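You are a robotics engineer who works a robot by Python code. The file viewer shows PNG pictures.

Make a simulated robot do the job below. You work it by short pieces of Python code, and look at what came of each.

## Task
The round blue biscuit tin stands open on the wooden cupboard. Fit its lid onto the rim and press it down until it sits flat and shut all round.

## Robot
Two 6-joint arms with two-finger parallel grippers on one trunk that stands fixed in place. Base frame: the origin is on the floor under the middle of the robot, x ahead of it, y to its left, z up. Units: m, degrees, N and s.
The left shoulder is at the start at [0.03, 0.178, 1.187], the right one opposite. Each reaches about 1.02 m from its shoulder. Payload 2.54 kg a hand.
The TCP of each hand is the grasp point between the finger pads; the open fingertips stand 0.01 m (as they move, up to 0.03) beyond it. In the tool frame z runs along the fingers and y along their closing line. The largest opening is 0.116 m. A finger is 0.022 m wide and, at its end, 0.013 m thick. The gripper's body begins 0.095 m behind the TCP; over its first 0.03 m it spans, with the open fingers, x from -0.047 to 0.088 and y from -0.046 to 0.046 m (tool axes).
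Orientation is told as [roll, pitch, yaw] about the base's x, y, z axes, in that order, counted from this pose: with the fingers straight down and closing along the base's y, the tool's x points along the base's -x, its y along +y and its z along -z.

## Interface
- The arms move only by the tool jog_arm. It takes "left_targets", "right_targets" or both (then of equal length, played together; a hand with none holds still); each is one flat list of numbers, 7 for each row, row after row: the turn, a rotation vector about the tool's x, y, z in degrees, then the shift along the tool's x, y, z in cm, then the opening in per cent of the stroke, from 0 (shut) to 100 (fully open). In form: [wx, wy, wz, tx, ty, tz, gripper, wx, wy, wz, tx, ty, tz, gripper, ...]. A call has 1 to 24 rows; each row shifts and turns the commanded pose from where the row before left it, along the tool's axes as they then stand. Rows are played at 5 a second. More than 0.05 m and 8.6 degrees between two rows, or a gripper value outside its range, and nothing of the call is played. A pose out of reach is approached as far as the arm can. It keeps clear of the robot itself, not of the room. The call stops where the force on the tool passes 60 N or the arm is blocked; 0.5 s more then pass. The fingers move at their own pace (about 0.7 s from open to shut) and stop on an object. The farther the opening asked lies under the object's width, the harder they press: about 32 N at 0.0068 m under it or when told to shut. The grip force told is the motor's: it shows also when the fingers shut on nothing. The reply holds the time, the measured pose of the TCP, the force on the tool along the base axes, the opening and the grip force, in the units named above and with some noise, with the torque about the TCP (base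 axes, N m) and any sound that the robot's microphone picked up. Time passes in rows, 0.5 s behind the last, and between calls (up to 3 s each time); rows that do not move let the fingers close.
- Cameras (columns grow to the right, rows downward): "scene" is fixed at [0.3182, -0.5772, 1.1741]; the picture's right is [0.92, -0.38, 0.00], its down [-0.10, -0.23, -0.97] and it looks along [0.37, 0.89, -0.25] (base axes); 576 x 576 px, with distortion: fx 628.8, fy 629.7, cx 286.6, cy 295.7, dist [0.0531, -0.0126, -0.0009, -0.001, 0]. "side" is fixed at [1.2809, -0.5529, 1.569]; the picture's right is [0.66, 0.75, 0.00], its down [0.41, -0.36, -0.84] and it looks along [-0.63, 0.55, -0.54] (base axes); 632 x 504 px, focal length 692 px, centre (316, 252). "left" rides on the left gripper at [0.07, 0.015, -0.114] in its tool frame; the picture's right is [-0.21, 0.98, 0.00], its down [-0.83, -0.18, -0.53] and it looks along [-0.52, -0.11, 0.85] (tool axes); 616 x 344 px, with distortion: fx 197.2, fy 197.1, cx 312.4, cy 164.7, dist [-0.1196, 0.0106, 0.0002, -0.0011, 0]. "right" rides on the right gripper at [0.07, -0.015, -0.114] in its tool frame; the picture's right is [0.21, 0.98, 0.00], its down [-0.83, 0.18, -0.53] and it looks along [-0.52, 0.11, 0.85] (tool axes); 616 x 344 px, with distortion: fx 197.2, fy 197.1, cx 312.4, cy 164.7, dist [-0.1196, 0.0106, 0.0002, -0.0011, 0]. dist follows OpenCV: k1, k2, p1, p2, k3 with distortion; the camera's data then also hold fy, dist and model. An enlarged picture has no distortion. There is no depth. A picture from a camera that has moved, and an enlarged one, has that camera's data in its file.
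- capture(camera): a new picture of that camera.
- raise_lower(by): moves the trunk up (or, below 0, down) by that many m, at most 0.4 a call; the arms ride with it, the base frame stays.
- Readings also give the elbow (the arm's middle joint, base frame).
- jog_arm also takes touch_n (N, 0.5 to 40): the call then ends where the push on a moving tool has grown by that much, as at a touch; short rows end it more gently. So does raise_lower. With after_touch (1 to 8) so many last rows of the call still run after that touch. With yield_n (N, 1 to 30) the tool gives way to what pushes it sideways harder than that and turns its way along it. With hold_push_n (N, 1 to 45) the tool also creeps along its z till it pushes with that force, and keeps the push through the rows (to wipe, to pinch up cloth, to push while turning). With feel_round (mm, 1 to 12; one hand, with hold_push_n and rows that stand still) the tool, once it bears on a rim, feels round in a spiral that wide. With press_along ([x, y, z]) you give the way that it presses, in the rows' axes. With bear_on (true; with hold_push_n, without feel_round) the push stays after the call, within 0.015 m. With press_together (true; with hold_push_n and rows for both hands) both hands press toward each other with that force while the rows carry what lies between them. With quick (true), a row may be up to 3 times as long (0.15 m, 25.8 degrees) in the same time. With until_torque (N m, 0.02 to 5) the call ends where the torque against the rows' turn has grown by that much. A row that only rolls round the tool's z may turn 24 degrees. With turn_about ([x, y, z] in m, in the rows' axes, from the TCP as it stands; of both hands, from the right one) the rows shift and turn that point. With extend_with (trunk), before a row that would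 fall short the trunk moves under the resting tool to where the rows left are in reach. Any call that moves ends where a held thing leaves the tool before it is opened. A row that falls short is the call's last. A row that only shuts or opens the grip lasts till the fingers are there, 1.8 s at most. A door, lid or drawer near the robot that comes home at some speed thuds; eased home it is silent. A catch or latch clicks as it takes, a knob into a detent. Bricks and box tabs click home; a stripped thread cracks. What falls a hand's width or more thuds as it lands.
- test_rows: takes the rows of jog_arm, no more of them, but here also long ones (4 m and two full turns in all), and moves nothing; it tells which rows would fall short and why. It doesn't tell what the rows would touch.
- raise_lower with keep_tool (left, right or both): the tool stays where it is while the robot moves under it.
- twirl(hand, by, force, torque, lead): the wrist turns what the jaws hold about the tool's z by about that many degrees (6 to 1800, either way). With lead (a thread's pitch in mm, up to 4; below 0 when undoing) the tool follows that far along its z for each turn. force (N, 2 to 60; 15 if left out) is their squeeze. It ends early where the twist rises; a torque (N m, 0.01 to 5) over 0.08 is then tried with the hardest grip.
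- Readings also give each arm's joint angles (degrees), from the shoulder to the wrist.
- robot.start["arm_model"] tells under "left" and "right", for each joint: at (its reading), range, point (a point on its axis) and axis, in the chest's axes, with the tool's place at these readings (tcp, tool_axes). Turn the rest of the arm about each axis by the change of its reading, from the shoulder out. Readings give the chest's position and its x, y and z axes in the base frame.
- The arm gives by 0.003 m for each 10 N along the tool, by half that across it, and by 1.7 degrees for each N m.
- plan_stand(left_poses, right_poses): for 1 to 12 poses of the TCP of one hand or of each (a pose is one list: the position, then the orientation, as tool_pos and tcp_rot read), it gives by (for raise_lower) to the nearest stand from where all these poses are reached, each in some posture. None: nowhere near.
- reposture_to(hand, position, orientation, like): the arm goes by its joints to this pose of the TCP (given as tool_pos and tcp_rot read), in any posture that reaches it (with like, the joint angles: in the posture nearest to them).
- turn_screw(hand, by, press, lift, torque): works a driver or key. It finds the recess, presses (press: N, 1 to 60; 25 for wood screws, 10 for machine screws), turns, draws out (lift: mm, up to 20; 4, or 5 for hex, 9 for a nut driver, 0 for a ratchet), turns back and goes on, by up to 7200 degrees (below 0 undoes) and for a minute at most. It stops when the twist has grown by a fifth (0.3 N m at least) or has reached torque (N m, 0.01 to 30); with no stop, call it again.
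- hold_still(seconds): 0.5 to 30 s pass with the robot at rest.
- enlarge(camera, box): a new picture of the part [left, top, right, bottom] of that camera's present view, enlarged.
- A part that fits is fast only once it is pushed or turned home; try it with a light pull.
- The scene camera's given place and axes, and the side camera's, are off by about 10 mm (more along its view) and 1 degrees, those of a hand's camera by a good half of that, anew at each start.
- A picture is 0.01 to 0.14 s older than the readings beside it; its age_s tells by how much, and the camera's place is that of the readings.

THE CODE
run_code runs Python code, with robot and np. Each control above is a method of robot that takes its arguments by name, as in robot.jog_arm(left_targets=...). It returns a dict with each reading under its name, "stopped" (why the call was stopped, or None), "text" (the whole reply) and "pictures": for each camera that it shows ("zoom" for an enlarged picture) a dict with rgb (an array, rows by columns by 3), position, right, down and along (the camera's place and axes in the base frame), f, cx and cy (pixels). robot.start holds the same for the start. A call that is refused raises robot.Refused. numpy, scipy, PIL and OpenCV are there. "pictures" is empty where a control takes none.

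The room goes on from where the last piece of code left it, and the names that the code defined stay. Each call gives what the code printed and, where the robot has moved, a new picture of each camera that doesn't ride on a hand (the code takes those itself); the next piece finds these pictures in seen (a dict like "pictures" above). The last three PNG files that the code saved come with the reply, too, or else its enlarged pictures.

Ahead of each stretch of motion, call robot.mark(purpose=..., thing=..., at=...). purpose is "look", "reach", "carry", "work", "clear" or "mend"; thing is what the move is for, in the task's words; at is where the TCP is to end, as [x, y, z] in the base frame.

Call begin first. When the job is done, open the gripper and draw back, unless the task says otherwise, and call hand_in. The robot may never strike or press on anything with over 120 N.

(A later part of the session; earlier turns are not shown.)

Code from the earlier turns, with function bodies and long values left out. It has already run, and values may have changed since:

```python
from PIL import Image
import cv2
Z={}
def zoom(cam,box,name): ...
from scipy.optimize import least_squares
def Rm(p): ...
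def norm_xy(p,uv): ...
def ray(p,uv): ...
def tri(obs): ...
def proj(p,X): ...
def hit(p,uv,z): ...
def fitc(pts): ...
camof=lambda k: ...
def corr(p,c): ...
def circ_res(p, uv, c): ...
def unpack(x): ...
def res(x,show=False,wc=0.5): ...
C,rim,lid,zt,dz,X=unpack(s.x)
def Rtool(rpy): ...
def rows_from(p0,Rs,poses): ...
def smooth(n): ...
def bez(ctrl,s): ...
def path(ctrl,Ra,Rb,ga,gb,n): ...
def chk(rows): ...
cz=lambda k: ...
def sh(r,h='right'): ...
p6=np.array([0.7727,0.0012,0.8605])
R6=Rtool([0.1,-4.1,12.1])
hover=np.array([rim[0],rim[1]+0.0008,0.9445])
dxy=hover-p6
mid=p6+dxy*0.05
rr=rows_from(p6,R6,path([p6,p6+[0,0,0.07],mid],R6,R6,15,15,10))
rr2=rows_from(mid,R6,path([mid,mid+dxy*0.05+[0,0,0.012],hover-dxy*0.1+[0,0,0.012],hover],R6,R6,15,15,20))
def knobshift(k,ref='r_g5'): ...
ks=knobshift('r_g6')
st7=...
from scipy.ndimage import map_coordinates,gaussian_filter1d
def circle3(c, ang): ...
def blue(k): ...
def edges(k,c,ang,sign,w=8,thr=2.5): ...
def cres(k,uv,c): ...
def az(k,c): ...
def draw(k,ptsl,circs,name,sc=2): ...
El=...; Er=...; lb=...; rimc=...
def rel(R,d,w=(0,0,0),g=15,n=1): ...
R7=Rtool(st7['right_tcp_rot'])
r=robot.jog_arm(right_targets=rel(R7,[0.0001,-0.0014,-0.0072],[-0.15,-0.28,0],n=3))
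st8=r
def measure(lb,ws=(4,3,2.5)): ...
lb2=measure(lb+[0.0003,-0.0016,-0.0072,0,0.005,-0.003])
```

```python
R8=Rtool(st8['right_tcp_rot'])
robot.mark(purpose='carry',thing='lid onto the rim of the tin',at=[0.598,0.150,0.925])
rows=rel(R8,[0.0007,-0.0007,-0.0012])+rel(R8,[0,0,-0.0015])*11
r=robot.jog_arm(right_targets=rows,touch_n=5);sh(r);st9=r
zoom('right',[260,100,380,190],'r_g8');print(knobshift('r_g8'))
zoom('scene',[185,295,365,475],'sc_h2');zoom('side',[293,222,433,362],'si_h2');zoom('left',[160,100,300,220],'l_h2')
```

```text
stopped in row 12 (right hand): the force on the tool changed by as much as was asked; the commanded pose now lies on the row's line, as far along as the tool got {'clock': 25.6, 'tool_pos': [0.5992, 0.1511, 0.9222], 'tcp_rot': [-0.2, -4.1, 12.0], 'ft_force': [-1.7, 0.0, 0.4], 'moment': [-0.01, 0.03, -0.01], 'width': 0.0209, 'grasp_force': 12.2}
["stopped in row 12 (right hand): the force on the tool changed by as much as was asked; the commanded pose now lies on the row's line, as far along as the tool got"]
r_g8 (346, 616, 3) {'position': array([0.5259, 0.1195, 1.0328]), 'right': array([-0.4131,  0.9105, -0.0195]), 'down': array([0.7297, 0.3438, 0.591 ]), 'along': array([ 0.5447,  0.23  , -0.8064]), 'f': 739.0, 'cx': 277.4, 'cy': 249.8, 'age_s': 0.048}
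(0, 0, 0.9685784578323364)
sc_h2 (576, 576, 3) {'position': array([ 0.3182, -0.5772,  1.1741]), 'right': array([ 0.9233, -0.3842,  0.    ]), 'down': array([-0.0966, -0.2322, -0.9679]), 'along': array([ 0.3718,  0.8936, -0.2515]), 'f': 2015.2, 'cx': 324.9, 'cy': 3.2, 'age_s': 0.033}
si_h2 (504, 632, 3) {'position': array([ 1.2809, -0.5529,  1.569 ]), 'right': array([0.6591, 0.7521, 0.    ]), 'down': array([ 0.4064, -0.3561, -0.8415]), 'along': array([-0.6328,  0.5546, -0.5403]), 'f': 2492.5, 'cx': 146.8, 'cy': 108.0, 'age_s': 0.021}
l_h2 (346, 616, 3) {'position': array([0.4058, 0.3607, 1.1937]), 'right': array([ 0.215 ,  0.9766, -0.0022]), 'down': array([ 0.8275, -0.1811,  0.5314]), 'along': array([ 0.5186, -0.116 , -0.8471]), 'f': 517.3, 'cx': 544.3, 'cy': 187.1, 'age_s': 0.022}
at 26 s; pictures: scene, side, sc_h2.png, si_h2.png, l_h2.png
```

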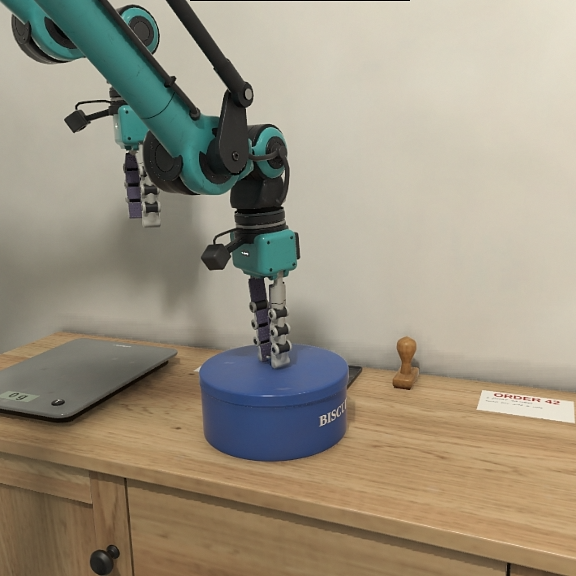

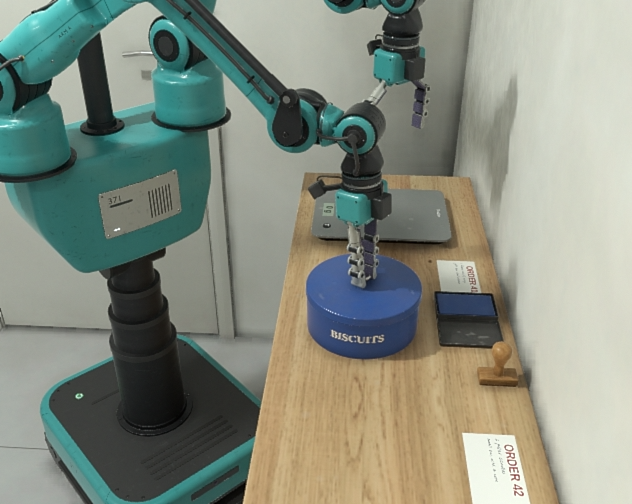

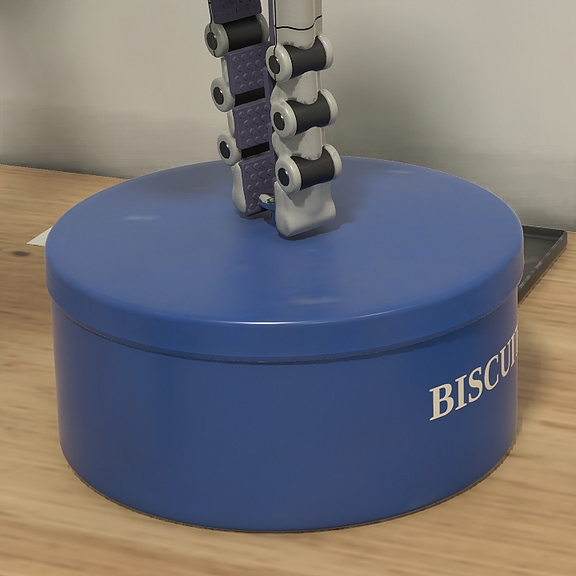

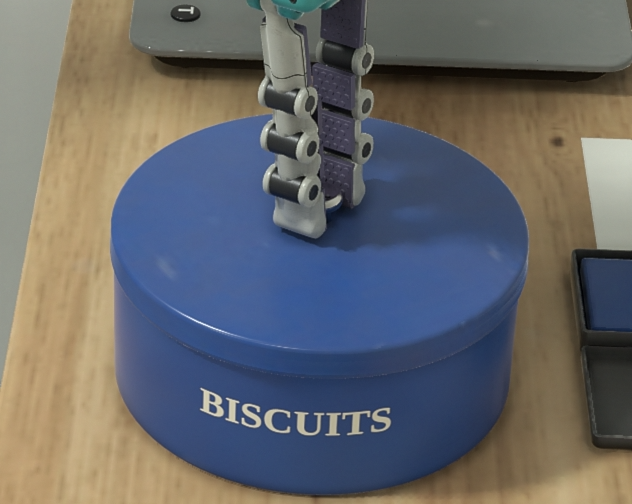

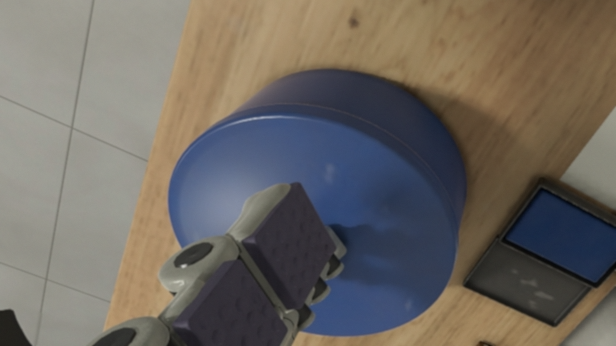

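```python
R9=Rtool(st9['right_tcp_rot']);dn=[float(v) for v in R9.T@np.array([0,0,-1.])]
robot.mark(purpose='work',thing='press the lid home on the tin',at=[0.598,0.150,0.919])
r=robot.jog_arm(right_targets=[0,0,0,0,0,0,12]*12,hold_push_n=35,press_along=dn);sh(r);st10=r
zoom('right',[260,100,380,190],'r_g9');print(knobshift('r_g9'))
zoom('scene',[185,295,365,475],'sc_h3');zoom('side',[293,222,433,362],'si_h3');zoom('left',[160,100,300,220],'l_h3')
```

```text
None {'clock': 29.0, 'tool_pos': [0.5972, 0.1512, 0.9202], 'tcp_rot': [0.0, -4.3, 12.1], 'ft_force': [1.3, -0.4, 34.2], 'moment': [0.04, 0.04, -0.02], 'width': 0.0209, 'grasp_force': 30.1}
['heard: snap']
r_g9 (346, 616, 3) {'position': array([0.5245, 0.1202, 1.0284]), 'right': array([-0.4106,  0.9116, -0.02  ]), 'down': array([0.7283, 0.341 , 0.5944]), 'along': array([ 0.5487,  0.2295, -0.8039]), 'f': 739.0, 'cx': 277.4, 'cy': 249.8, 'age_s': 0.035}
(0, 5, 0.9622605443000793)
sc_h3 (576, 576, 3) {'position': array([ 0.3182, -0.5772,  1.1741]), 'right': array([ 0.9233, -0.3842,  0.    ]), 'down': array([-0.0966, -0.2322, -0.9679]), 'along': array([ 0.3718,  0.8936, -0.2515]), 'f': 2015.2, 'cx': 324.9, 'cy': 3.2, 'age_s': 0.021}
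si_h3 (504, 632, 3) {'position': array([ 1.2809, -0.5529,  1.569 ]), 'right': array([0.6591, 0.7521, 0.    ]), 'down': array([ 0.4064, -0.3561, -0.8415]), 'along': array([-0.6328,  0.5546, -0.5403]), 'f': 2492.5, 'cx': 146.8, 'cy': 108.0, 'age_s': 0.042}
l_h3 (346, 616, 3) {'position': array([0.4042, 0.3599, 1.1943]), 'right': array([ 0.2145,  0.9768, -0.0002]), 'down': array([ 0.8261, -0.1813,  0.5336]), 'along': array([ 0.5212, -0.1146, -0.8457]), 'f': 517.3, 'cx': 544.3, 'cy': 187.1, 'age_s': 0.043}
at 29 s; pictures: scene, side, sc_h3.png, si_h3.png, l_h3.png
```

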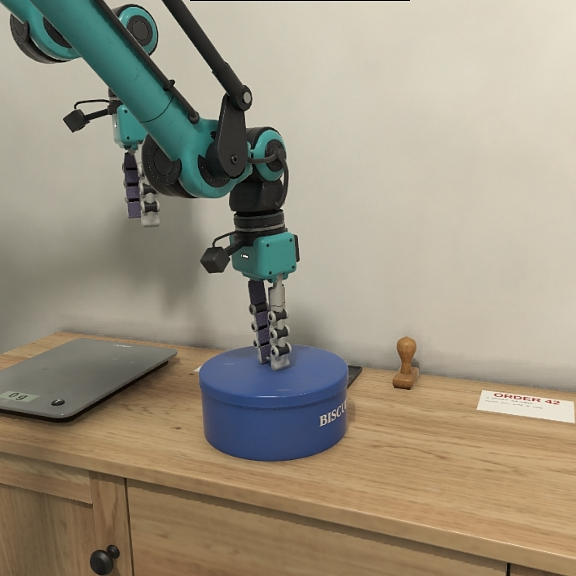

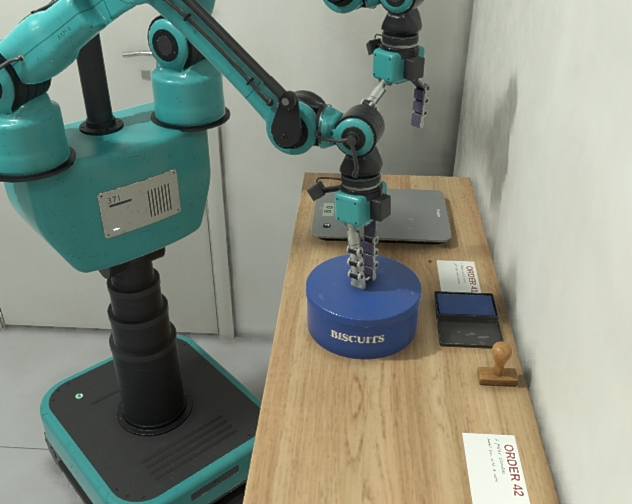

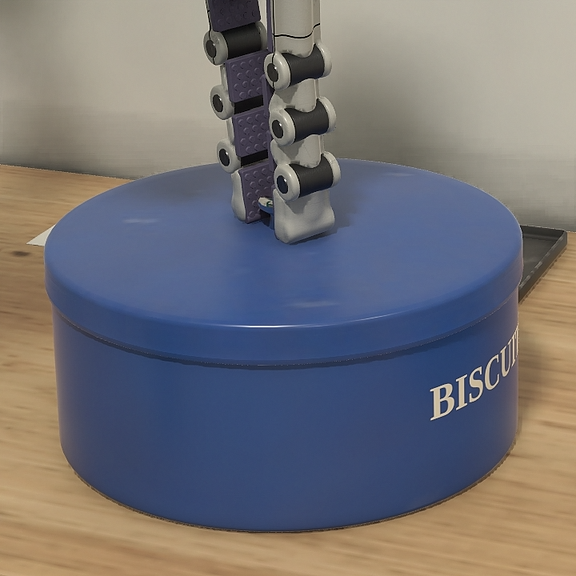

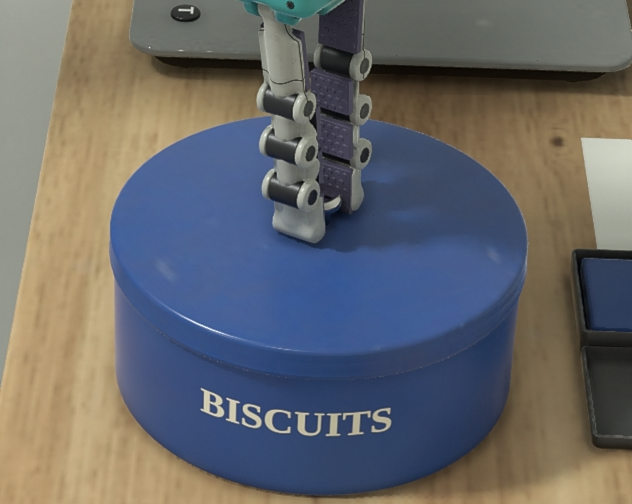

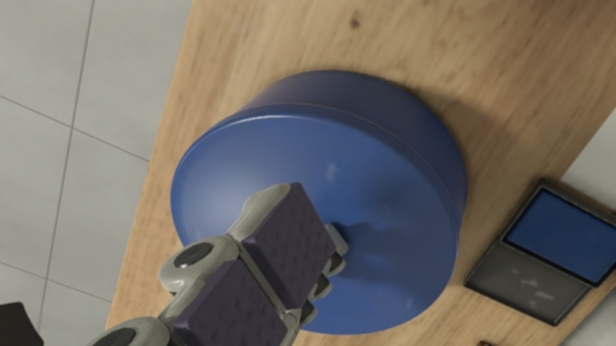

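```python
def faredge(k,c,w):
    ang=az(k,c)+np.pi+np.radians(np.r_[np.linspace(-85,-24,40),np.linspace(24,85,40)])
    return edges(k,c,ang,-1,w,thr=4)
def heights(k,uv,c):
    # height at which each ray meets the cylinder of radius c[3] about c[:2] (nearest to c[2]) and azimuth
    p=cz(k);d=ray(p,uv);o=p['position'];oo=o[:2]-c[:2];a=(d[:,:2]**2).sum(1);b=d[:,:2]@oo;D=b*b-a*(oo@oo-c[3]**2);ok=D>0
    t=np.c_[(-b-np.sqrt(abs(D)))/a,(-b+np.sqrt(abs(D)))/a];z=o[2]+t*d[:,2:];i=abs(z-c[2]).argmin(1);tt=t[np.arange(len(t)),i];Xp=o+d*tt[:,None]
    return np.degrees(np.arctan2(Xp[ok,1]-c[1],Xp[ok,0]-c[0])),Xp[ok,2]
def fittop(ks,c0,fixr=None):
    c=c0.copy()
    for w in(7,4,3):
        E={k:faredge(k,c,w) for k in ks}
        s=least_squares(lambda c:np.r_[np.concatenate([cres(k,v,c) for k,v in E.items()]),0 if fixr is None else (c[3]-fixr)*1e5],c,x_scale=.001,loss='soft_l1',f_scale=.4);c=s.x
    print(ks,c*1000,s.fun.std().round(2));return c,E
c0,_=fittop(['sc_l2','si_l2'],np.array([0.7709,0.0014,0.816,0.0988,0,0]))
rt=c0[3]
c1,_=fittop(['sc_h','si_h'],np.r_[lb2[:2],lb2[2]+0.015,rt,0,0],rt)
c2,_=fittop(['sc_h2','si_h2'],np.r_[rimc[:2],0.889,rt,0,0],rt)
c3,E3=fittop(['sc_h3','si_h3'],np.r_[rimc[:2],0.8875,rt,0,0],rt)
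print(rimc*1000,zt)
zoom('scene',[192,350,272,430],'sc_e1');zoom('scene',[275,350,355,430],'sc_e2')
Image.fromarray(np.hstack([Z['sc_e1']['rgb'],Z['sc_e2']['rgb']])).save('c1.png')
zoom('side',[300,280,366,333],'si_e1');zoom('side',[360,280,426,333],'si_e2')
Image.fromarray(np.hstack([Z['sc_e1']['rgb'],Z['sc_e2']['rgb']])).save('c1.png')
Image.fromarray(np.hstack([Z['si_e1']['rgb'],Z['si_e2']['rgb']])).save('c2.png')
draw('si_h3',[E3['si_h3']],[np.r_[c3[:2],c3[2]-0.015,0.0995,c3[4:]]],'c3.png')
```

```text
['sc_l2', 'si_l2'] [770.4048   0.8348 816.4301  98.7984   3.053    4.6457] 0.36
['sc_h', 'si_h'] [597.908  149.3212 903.7003  98.798    3.4299   1.6604] 0.25
['sc_h2', 'si_h2'] [599.263  148.9527 888.3898  98.798    1.236    4.7855] 0.24
['sc_h3', 'si_h3'] [598.8057 148.8274 887.2034  98.798    1.6227   4.7354] 0.26
[598.6369 149.7516 885.6045  97.0021   0.       0.    ] 0.801124576595166
sc_e1 (576, 576, 3) {'position': array([ 0.3182, -0.5772,  1.1741]), 'right': array([ 0.9233, -0.3842,  0.    ]), 'down': array([-0.0966, -0.2322, -0.9679]), 'along': array([ 0.3718,  0.8936, -0.2515]), 'f': 4534.7, 'cx': 680.9, 'cy': -389.9, 'age_s': 0.021}
sc_e2 (576, 576, 3) {'position': array([ 0.3182, -0.5772,  1.1741]), 'right': array([ 0.9233, -0.3842,  0.    ]), 'down': array([-0.0966, -0.2322, -0.9679]), 'along': array([ 0.3718,  0.8936, -0.2515]), 'f': 4530.1, 'cx': 83.3, 'cy': -389.5, 'age_s': 0.021}
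si_e1 (504, 632, 3) {'position': array([ 1.2809, -0.5529,  1.569 ]), 'right': array([0.6591, 0.7521, 0.    ]), 'down': array([ 0.4064, -0.3561, -0.8415]), 'along': array([-0.6328,  0.5546, -0.5403]), 'f': 6584.0, 'cx': 154.3, 'cy': -266.3, 'age_s': 0.042}
si_e2 (504, 632, 3) {'position': array([ 1.2809, -0.5529,  1.569 ]), 'right': array([0.6591, 0.7521, 0.    ]), 'down': array([ 0.4064, -0.3561, -0.8415]), 'along': array([-0.6328,  0.5546, -0.5403]), 'f': 6584.0, 'cx': -416.2, 'cy': -266.3, 'age_s': 0.042}
at 29 s; pictures: c1.png, c2.png, c3.png
```

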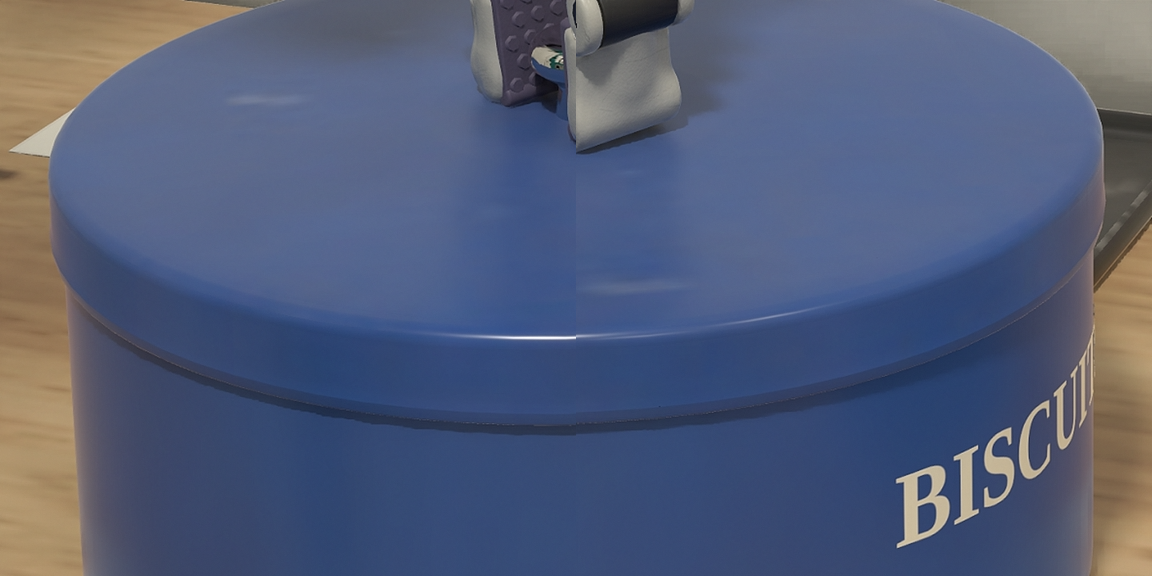

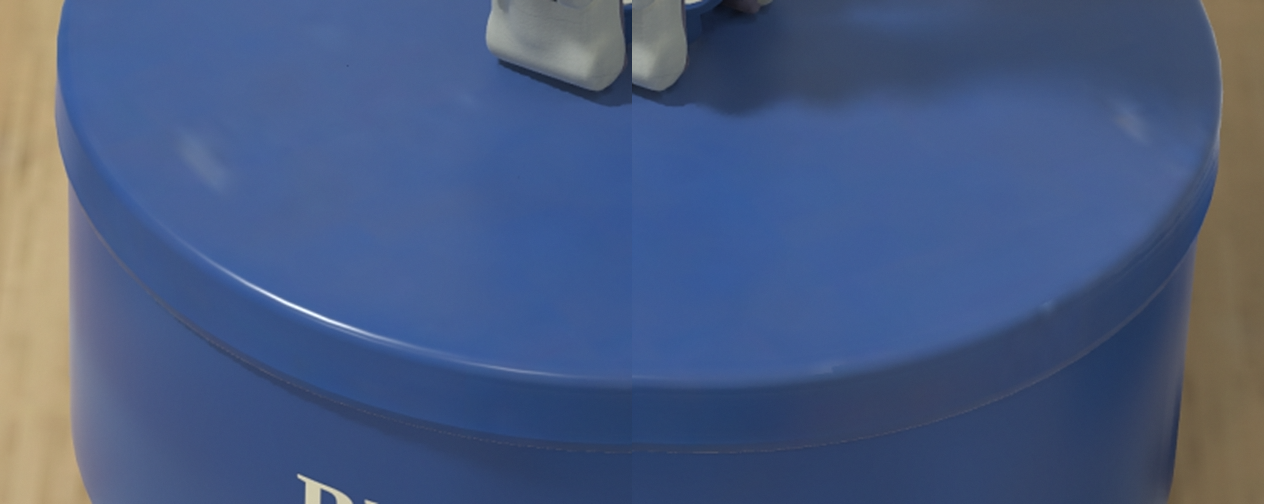

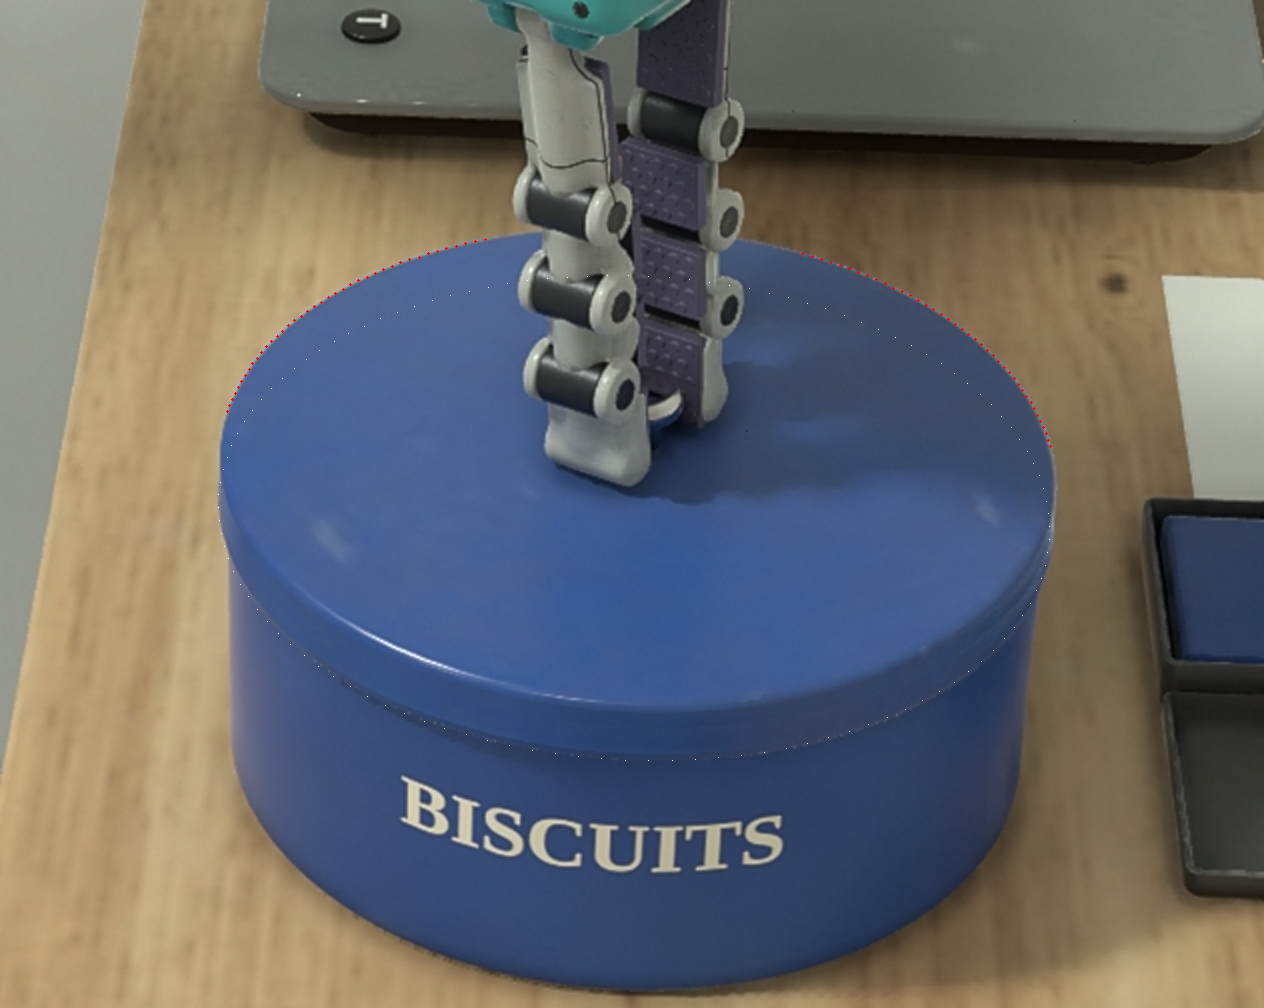

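```python
r=robot.capture(camera='right');print(r['text'][:900]);print(r['pictures']['right']['position'])
```

```text
taken
[0.5245 0.1202 1.0284]
at 29 s; pictures: none, as the robot has not moved
```

```python
robot.mark(purpose='work',thing='light pull on the lid to check that it holds',at=[0.598,0.151,0.923])
zoom('scene',[190,330,360,470],'sc_p0')
r=robot.jog_arm(right_targets=rel(R9,[0,0,0.003],g=12,n=2));sh(r)
fz=r['right_ft_force'][2]
cz0=robot.capture(camera='right')['pictures']['right']['position'];print(cz0)
if fz>4:
    k=max((34.2-fz)/0.003,3300)
    r=robot.jog_arm(right_targets=rel(R9,[0,0,fz/k],g=15,n=3));sh(r)
    print(robot.capture(camera='right')['pictures']['right']['position'])
zoom('scene',[190,330,360,470],'sc_p1')
```

```text
sc_p0 (576, 576, 3) {'position': array([ 0.3182, -0.5772,  1.1741]), 'right': array([ 0.9233, -0.3842,  0.    ]), 'down': array([-0.0966, -0.2322, -0.9679]), 'along': array([ 0.3718,  0.8936, -0.2515]), 'f': 2132.3, 'cx': 327.0, 'cy': -64.3, 'age_s': 0.021}
None {'clock': 29.6, 'tool_pos': [0.5972, 0.1512, 0.9202], 'tcp_rot': [0.0, -4.2, 12.1], 'ft_force': [0.6, 0.8, 25.5], 'moment': [0.02, 0.03, 0.0], 'width': 0.0209, 'grasp_force': 29.7}
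[]
[0.5247 0.1202 1.0285]
None {'clock': 30.5, 'tool_pos': [0.5973, 0.1513, 0.9202], 'tcp_rot': [-0.2, -4.0, 12.0], 'ft_force': [-4.0, -2.7, 4.8], 'moment': [0.01, 0.14, 0.05], 'width': 0.0209, 'grasp_force': 11.5}
[]
[0.526  0.1201 1.0287]
sc_p1 (576, 576, 3) {'position': array([ 0.3182, -0.5772,  1.1741]), 'right': array([ 0.9233, -0.3842,  0.    ]), 'down': array([-0.0966, -0.2322, -0.9679]), 'along': array([ 0.3718,  0.8936, -0.2515]), 'f': 2132.3, 'cx': 327.0, 'cy': -64.3, 'age_s': 0.022}
at 30 s; pictures: scene, side, sc_p0.png, sc_p1.png
```

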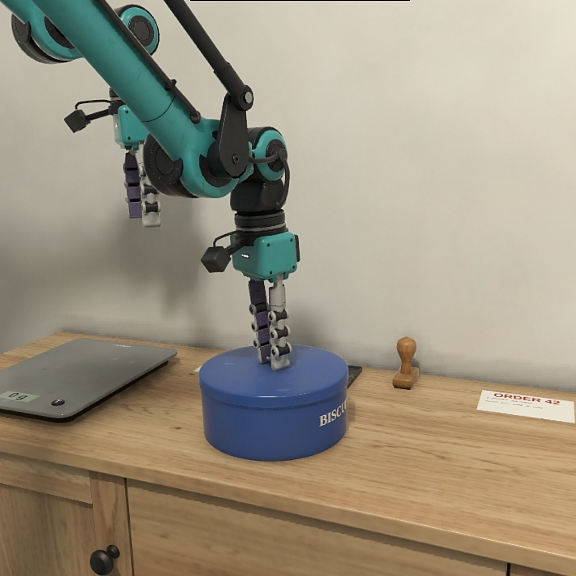

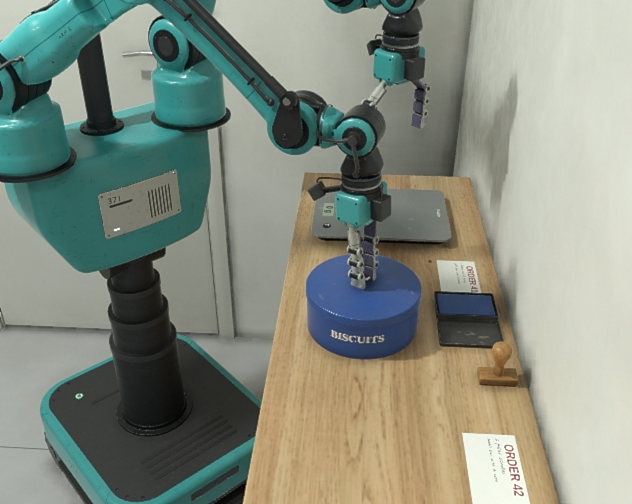

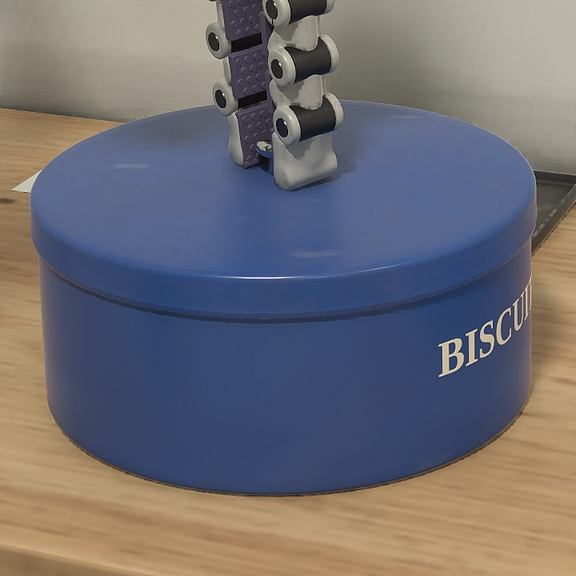

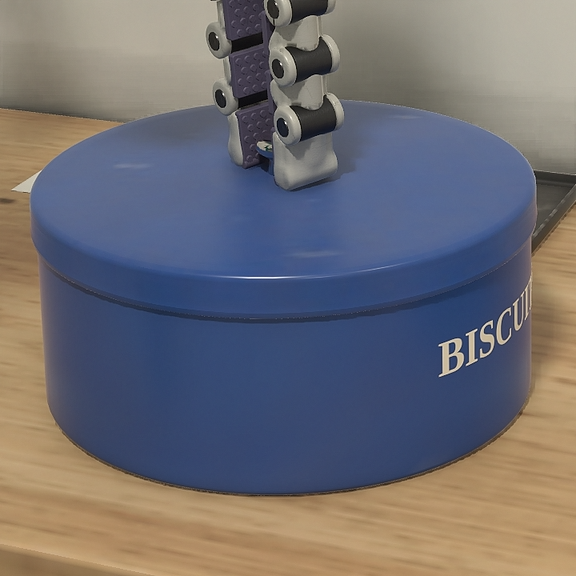

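```python
r=robot.jog_arm(right_targets=rel(R9,[-0.0006,-0.0004,0.005],g=15,n=3)+[0,0,0,0,0,0,15]*2);sh(r)
print(robot.capture(camera='right')['pictures']['right']['position'])
zoom('scene',[190,330,360,470],'sc_p2');zoom('side',[293,222,433,362],'si_p2')
def shift(a,b,box):
    x0,y0,x1,y1=box;T=Z[a]['rgb'][y0:y1,x0:x1];m=cv2.matchTemplate(Z[b]['rgb'][y0-15:y1+15,x0-15:x1+15],T,cv2.TM_CCOEFF_NORMED)
    _,v,_,(x,y)=cv2.minMaxLoc(m);f=lambda u:(u[0]-u[2])/(2*(u[0]-2*u[1]+u[2]))
    return round(x-15+f(m[y,x-1:x+2]),2),round(y-15+f(m[y-1:y+2,x]),2),round(v,2)
print('tin text',shift('sc_p0','sc_p2',(435,300,520,380)),'lid right',shift('sc_p0','sc_p2',(430,105,535,170)),'lid front',shift('sc_p0','sc_p2',(150,260,400,330)))
print('side text',shift('si_h3','si_p2',(195,385,395,440)),'lid',shift('si_h3','si_p2',(150,280,300,370)))
```

```text
None {'clock': 31.5, 'tool_pos': [0.5995, 0.1521, 0.9223], 'tcp_rot': [-0.3, -4.3, 12.0], 'ft_force': [-0.1, -0.3, -0.2], 'moment': [0.0, 0.03, -0.02], 'width': 0.0209, 'grasp_force': 11.8}
['heard: pop']
[0.5254 0.1215 1.0315]
sc_p2 (576, 576, 3) {'position': array([ 0.3182, -0.5772,  1.1741]), 'right': array([ 0.9233, -0.3842,  0.    ]), 'down': array([-0.0966, -0.2322, -0.9679]), 'along': array([ 0.3718,  0.8936, -0.2515]), 'f': 2132.3, 'cx': 327.0, 'cy': -64.3, 'age_s': 0.035}
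si_p2 (504, 632, 3) {'position': array([ 1.2809, -0.5529,  1.569 ]), 'right': array([0.6591, 0.7521, 0.    ]), 'down': array([ 0.4064, -0.3561, -0.8415]), 'along': array([-0.6328,  0.5546, -0.5403]), 'f': 2492.5, 'cx': 146.8, 'cy': 108.0, 'age_s': 0.023}
tin text (np.float32(1.05), np.float32(-0.73), 0.98) lid right (np.float32(0.16), np.float32(-7.07), 0.98) lid front (np.float32(-1.73), np.float32(-5.84), 0.96)
side text (np.float32(1.28), np.float32(0.16), 0.98) lid (np.float32(-0.14), np.float32(-4.95), 0.99)
at 32 s; pictures: scene, side, sc_p2.png, si_p2.png
```

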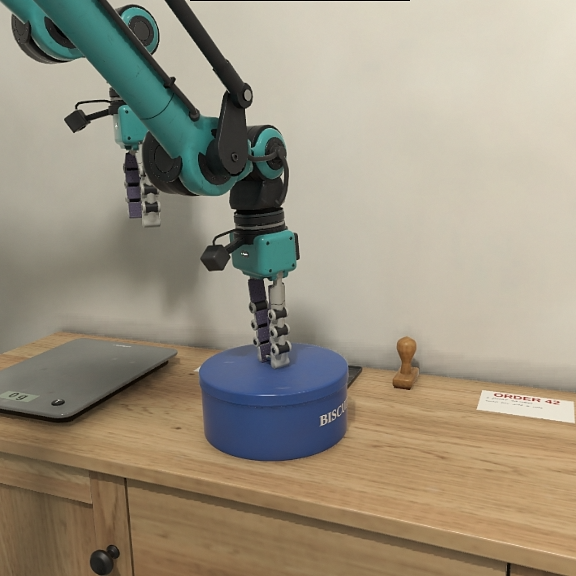

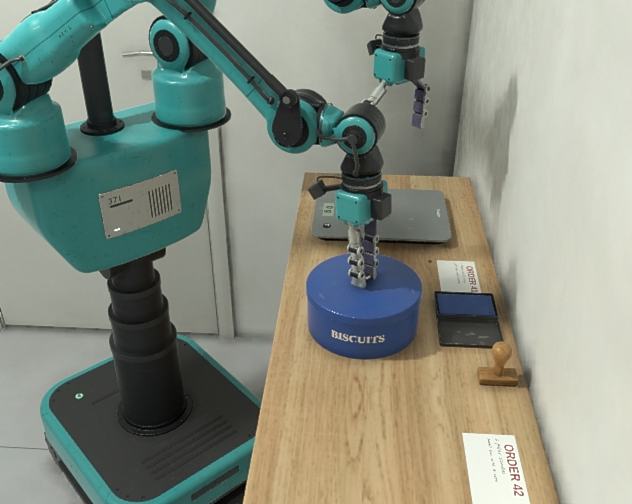

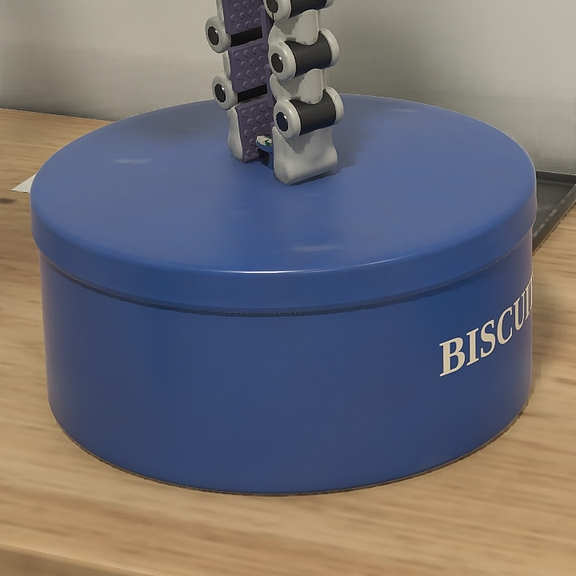

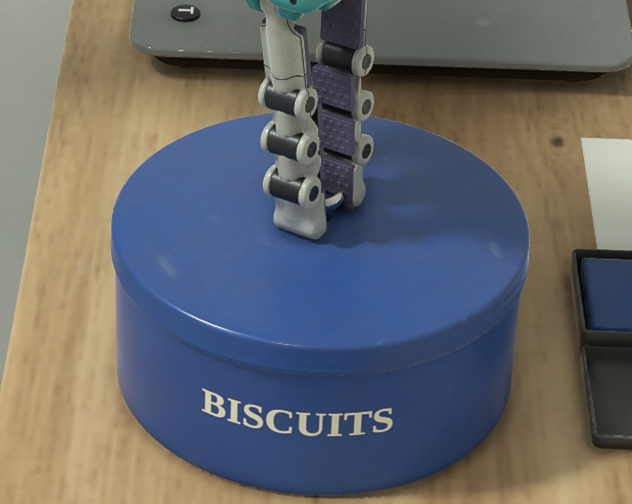

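```python
robot.mark(purpose='mend',thing='lid (freed by the pull): lift it clear',at=[0.598,0.151,0.936])
r=robot.jog_arm(right_targets=rel(R9,[0,0,0.0138],g=15,n=5)+[0,0,0,0,0,0,15]*3);sh(r);st11=r
print(robot.capture(camera='right')['pictures']['right']['position'])
zoom('right',[260,100,380,190],'r_g10');print(knobshift('r_g10'))
zoom('scene',[185,295,365,475],'sc_h4');zoom('side',[293,222,433,362],'si_h4')
c4,_=fittop(['sc_h4','si_h4'],np.r_[rimc[:2],0.9035,rt,0,0],rt)
for bx in [(45,380,90,470),(480,380,535,480),(150,490,400,545)]: print('scene',shift('sc_h','sc_h4',bx))
for bx in [(100,330,150,420),(195,385,395,440),(470,350,525,440)]: print('side',shift('si_h','si_h4',bx))
```

```text
None {'clock': 33.2, 'tool_pos': [0.5977, 0.1514, 0.9349], 'tcp_rot': [-0.3, -4.3, 12.0], 'ft_force': [1.3, 0.2, -1.6], 'moment': [0.01, 0.01, 0.0], 'width': 0.0209, 'grasp_force': 11.1}
[]
[0.5233 0.1197 1.0454]
r_g10 (346, 616, 3) {'position': array([0.5233, 0.1197, 1.0454]), 'right': array([-0.4125,  0.9108, -0.0192]), 'down': array([0.7296, 0.3429, 0.5917]), 'along': array([ 0.5455,  0.2301, -0.8059]), 'f': 739.0, 'cx': 277.4, 'cy': 249.8, 'age_s': 0.043}
(0, 5, 0.9570916295051575)
sc_h4 (576, 576, 3) {'position': array([ 0.3182, -0.5772,  1.1741]), 'right': array([ 0.9233, -0.3842,  0.    ]), 'down': array([-0.0966, -0.2322, -0.9679]), 'along': array([ 0.3718,  0.8936, -0.2515]), 'f': 2015.2, 'cx': 324.9, 'cy': 3.2, 'age_s': 0.029}
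si_h4 (504, 632, 3) {'position': array([ 1.2809, -0.5529,  1.569 ]), 'right': array([0.6591, 0.7521, 0.    ]), 'down': array([ 0.4064, -0.3561, -0.8415]), 'along': array([-0.6328,  0.5546, -0.5403]), 'f': 2492.5, 'cx': 146.8, 'cy': 108.0, 'age_s': 0.05}
['sc_h4', 'si_h4'] [598.3296 148.9444 903.7744  98.7979  10.9201   6.4141] 0.25
scene (np.float32(1.8), np.float32(0.16), 1.0)
scene (np.float32(1.16), np.float32(-0.44), 0.98)
scene (np.float32(1.61), np.float32(-0.81), 0.99)
side (np.float32(1.03), np.float32(-0.52), 1.0)
side (np.float32(1.92), np.float32(0.58), 0.97)
side (np.float32(1.8), np.float32(0.05), 1.0)
at 33 s; pictures: scene, side, r_g10.png, sc_h4.png, si_h4.png
```

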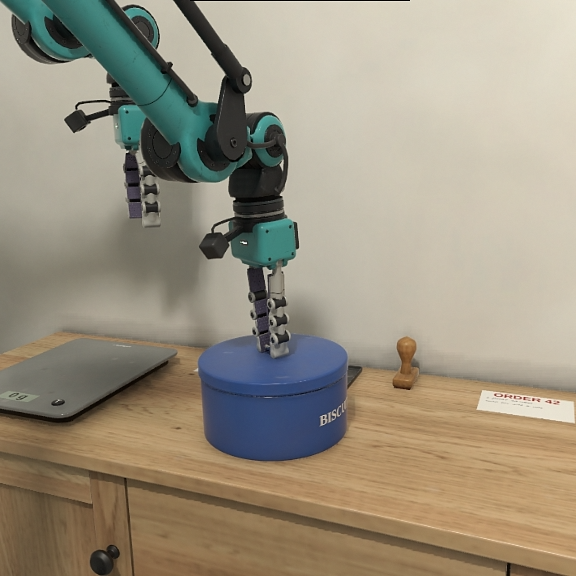

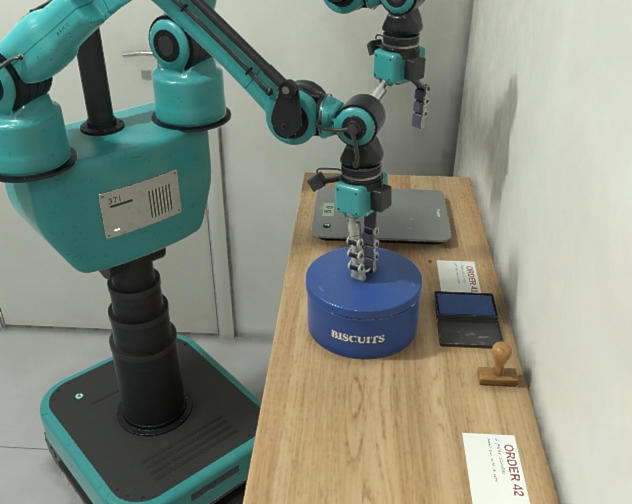

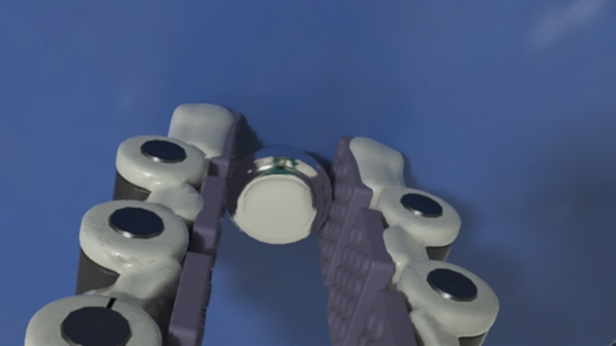

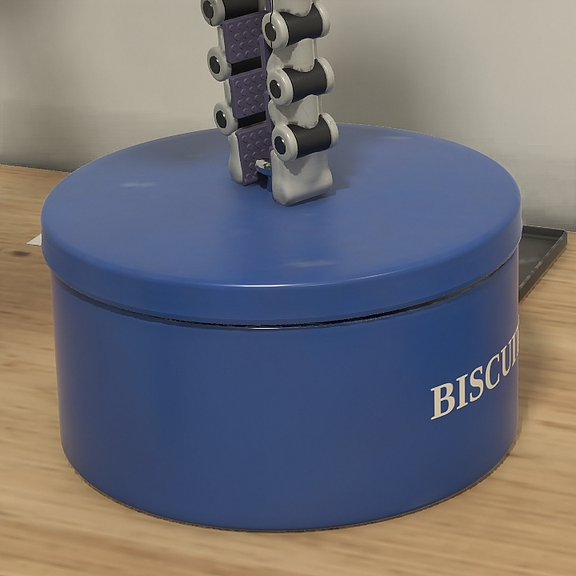

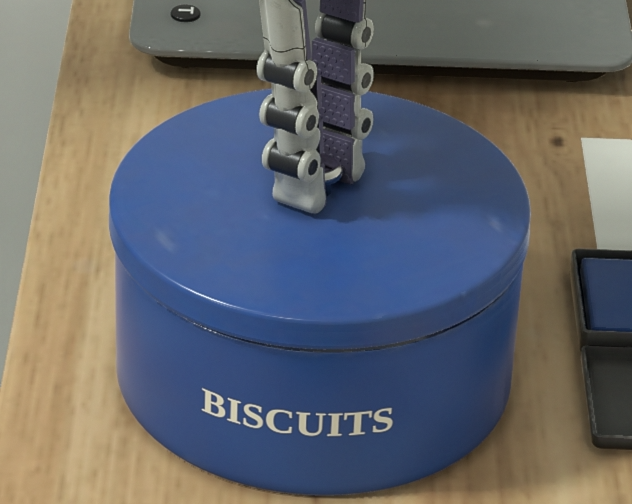

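```python
robot.mark(purpose='work',thing='press the lid home on the tin again',at=[0.598,0.151,0.919])
rows=rel(R9,[0.0007,0.0,-0.0015],[0,0.4,0])+rel(R9,[0,0,-0.002])*6+rel(R9,[0,0,-0.001])*4
r=robot.jog_arm(right_targets=rows,touch_n=5);sh(r)
cp=robot.capture(camera='right')['pictures']['right']['position'];print(cp)
zoom('scene',[185,295,365,475],'sc_h5');zoom('side',[293,222,433,362],'si_h5')
if cp[2]<1.034:
    c5,_=fittop(['sc_h5','si_h5'],np.r_[rimc[:2],0.8885,rt,0,0],rt)
    r=robot.jog_arm(right_targets=[0,0,0,0,0,0,12]*12,hold_push_n=45,press_along=dn);sh(r);st12=r
    print(robot.capture(camera='right')['pictures']['right']['position'])
    zoom('right',[260,100,380,190],'r_g11');print(knobshift('r_g11'))
    zoom('scene',[185,295,365,475],'sc_h6');zoom('side',[293,222,433,362],'si_h6');zoom('left',[160,100,300,220],'l_h6')
    c6,_=fittop(['sc_h6','si_h6'],np.r_[rimc[:2],0.8872,rt,0,0],rt)
```

```text
None {'clock': 35.7, 'tool_pos': [0.5987, 0.1516, 0.921], 'tcp_rot': [-0.2, -4.1, 12.0], 'ft_force': [0.4, 1.0, 0.5], 'moment': [-0.03, 0.08, 0.02], 'width': 0.0209, 'grasp_force': 11.3}
[]
[0.526  0.119  1.0304]
sc_h5 (576, 576, 3) {'position': array([ 0.3182, -0.5772,  1.1741]), 'right': array([ 0.9233, -0.3842,  0.    ]), 'down': array([-0.0966, -0.2322, -0.9679]), 'along': array([ 0.3718,  0.8936, -0.2515]), 'f': 2015.2, 'cx': 324.9, 'cy': 3.2, 'age_s': 0.037}
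si_h5 (504, 632, 3) {'position': array([ 1.2809, -0.5529,  1.569 ]), 'right': array([0.6591, 0.7521, 0.    ]), 'down': array([ 0.4064, -0.3561, -0.8415]), 'along': array([-0.6328,  0.5546, -0.5403]), 'f': 2492.5, 'cx': 146.8, 'cy': 108.0, 'age_s': 0.024}
['sc_h5', 'si_h5'] [598.7735 148.7335 888.3944  98.7979   4.0637   5.9289] 0.26
None {'clock': 38.9, 'tool_pos': [0.5975, 0.1513, 0.9187], 'tcp_rot': [-0.1, -4.3, 11.9], 'ft_force': [6.5, 2.4, 44.4], 'moment': [0.09, -0.03, -0.04], 'width': 0.0209, 'grasp_force': 29.7}
['heard: snap']
[0.5246 0.1201 1.0278]
r_g11 (346, 616, 3) {'position': array([0.5246, 0.1201, 1.0278]), 'right': array([-0.4102,  0.9119, -0.018 ]), 'down': array([0.7289, 0.3396, 0.5945]), 'along': array([ 0.5482,  0.2308, -0.8039]), 'f': 739.0, 'cx': 277.4, 'cy': 249.8, 'age_s': 0.039}
(0, 6, 0.965356171131134)
sc_h6 (576, 576, 3) {'position': array([ 0.3182, -0.5772,  1.1741]), 'right': array([ 0.9233, -0.3842,  0.    ]), 'down': array([-0.0966, -0.2322, -0.9679]), 'along': array([ 0.3718,  0.8936, -0.2515]), 'f': 2015.2, 'cx': 324.9, 'cy': 3.2, 'age_s': 0.025}
si_h6 (504, 632, 3) {'position': array([ 1.2809, -0.5529,  1.569 ]), 'right': array([0.6591, 0.7521, 0.    ]), 'down': array([ 0.4064, -0.3561, -0.8415]), 'along': array([-0.6328,  0.5546, -0.5403]), 'f': 2492.5, 'cx': 146.8, 'cy': 108.0, 'age_s': 0.046}
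l_h6 (346, 616, 3) {'position': array([0.4041, 0.3599, 1.1944]), 'right': array([ 0.2145,  0.9768, -0.    ]), 'down': array([ 0.8259, -0.1814,  0.5338]), 'along': array([ 0.5214, -0.1146, -0.8456]), 'f': 517.3, 'cx': 544.3, 'cy': 187.1, 'age_s': 0.047}
['sc_h6', 'si_h6'] [598.8611 148.9258 887.1961  98.7981   2.2782   5.0106] 0.25
at 39 s; pictures: scene, side, sc_h6.png, si_h6.png, l_h6.png
```

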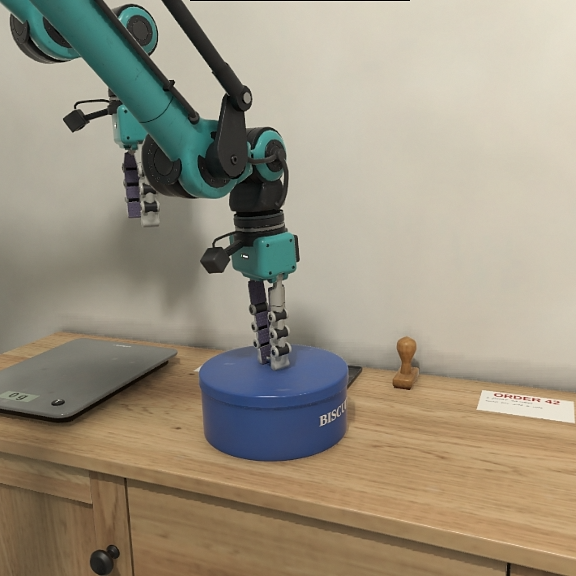

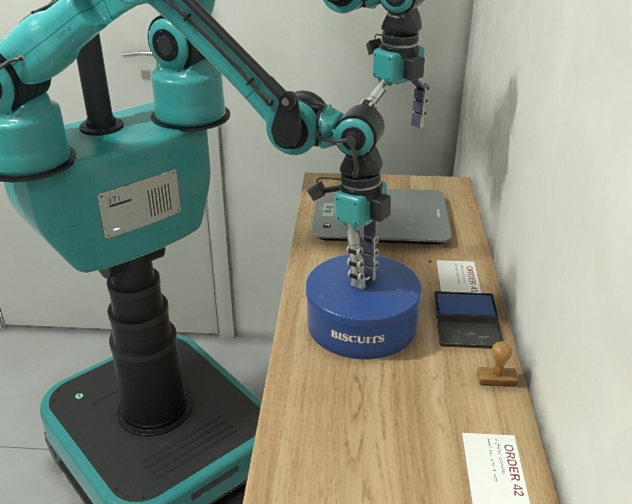

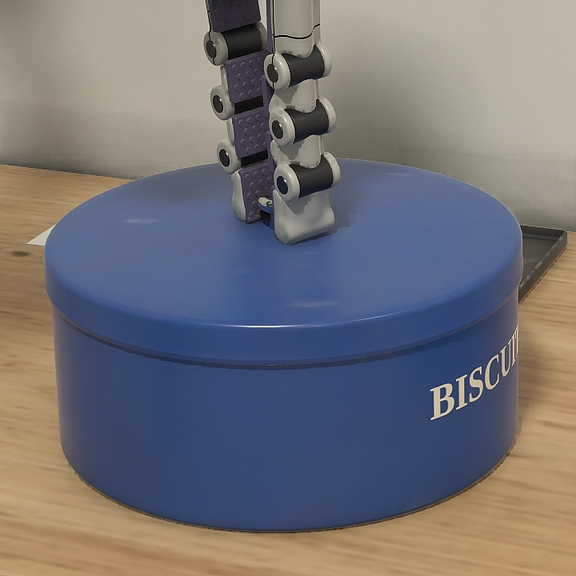

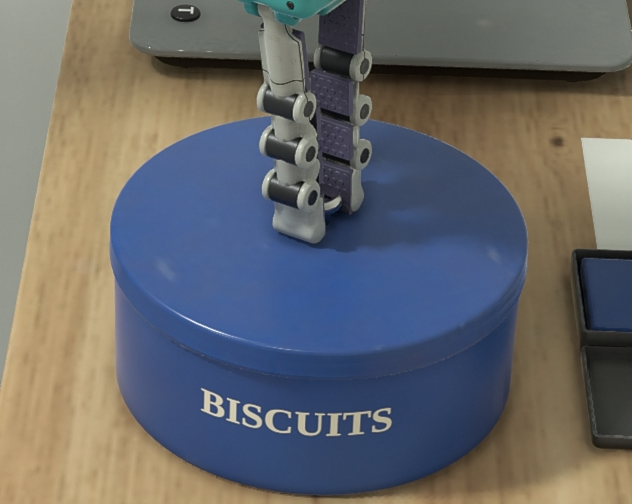

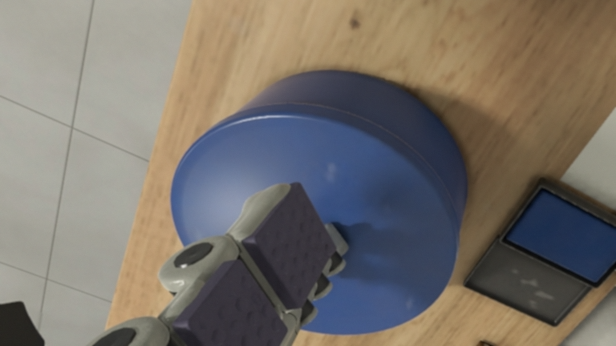

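```python
robot.mark(purpose='work',thing='ease off and pull lightly on the lid to check that it holds',at=[0.598,0.151,0.920])
zoom('scene',[190,330,360,470],'sc_q0')
r=robot.jog_arm(right_targets=rel(R9,[0.0003,0,0.0145],g=15,n=5)+[0,0,0,0,0,0,15]*3);sh(r)
def look(n):
    p=robot.enlarge(camera='scene',box=[190,330,360,470])['pictures']['zoom'];Z[n]=p
    print(robot.capture(camera='right')['pictures']['right']['position'],'tin',shift('sc_q0',n,(435,300,520,380)),'lid right',shift('sc_q0',n,(430,105,535,170)),'lid left',shift('sc_q0',n,(25,125,130,200)),'front',shift('sc_q0',n,(150,260,400,330)))
look('sc_q1')
```

```text
sc_q0 (576, 576, 3) {'position': array([ 0.3182, -0.5772,  1.1741]), 'right': array([ 0.9233, -0.3842,  0.    ]), 'down': array([-0.0966, -0.2322, -0.9679]), 'along': array([ 0.3718,  0.8936, -0.2515]), 'f': 2132.3, 'cx': 327.0, 'cy': -64.3, 'age_s': 0.025}
None {'clock': 40.5, 'tool_pos': [0.5978, 0.1513, 0.9187], 'tcp_rot': [0.2, -3.6, 11.9], 'ft_force': [-0.5, -0.3, 3.7], 'moment': [-0.07, 0.11, 0.04], 'width': 0.0209, 'grasp_force': 11.3}
[]
[0.5273 0.1199 1.0285] tin (np.float32(-0.04), np.float32(-0.06), 1.0) lid right (np.float32(-0.06), np.float32(0.05), 0.99) lid left (np.float32(-0.14), np.float32(-0.1), 1.0) front (np.float32(-0.28), np.float32(-0.14), 0.98)
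at 41 s; pictures: scene, side, sc_q0.png
```

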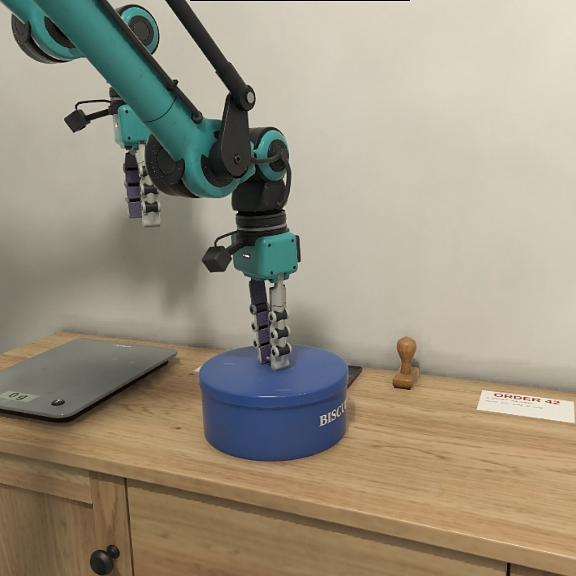

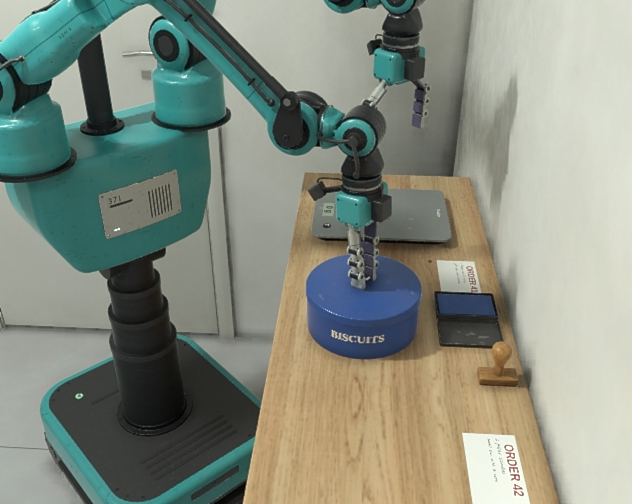

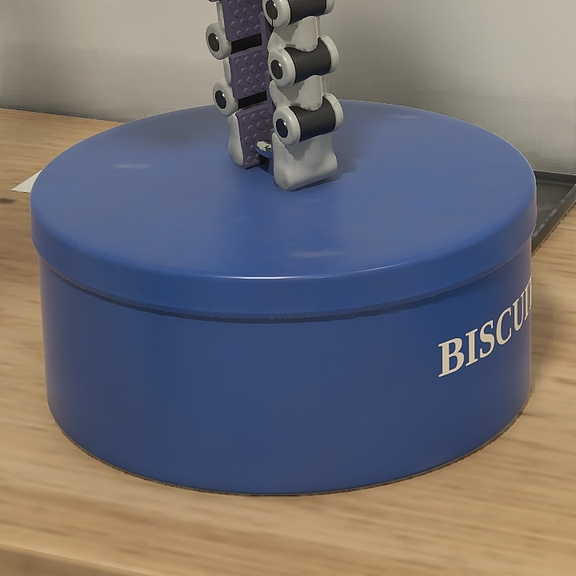

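```python
r=robot.jog_arm(right_targets=rel(R9,[0,0,0.0020],g=15,n=3)+[0,0,0,0,0,0,15]*4);sh(r)
look('sc_q2')
```

```text
None {'clock': 42.0, 'tool_pos': [0.5977, 0.1514, 0.9188], 'tcp_rot': [0.2, -3.6, 11.9], 'ft_force': [1.0, -1.1, -0.7], 'moment': [-0.06, 0.12, 0.02], 'width': 0.0209, 'grasp_force': 11.5}
[]
[0.5271 0.12   1.0285] tin (np.float32(-0.07), np.float32(-0.11), 1.0) lid right (np.float32(-0.06), np.float32(0.05), 0.99) lid left (np.float32(-0.17), np.float32(-0.11), 1.0) front (np.float32(-0.63), np.float32(-0.16), 0.98)
at 42 s; pictures: scene, side, 181_zoom.png
```

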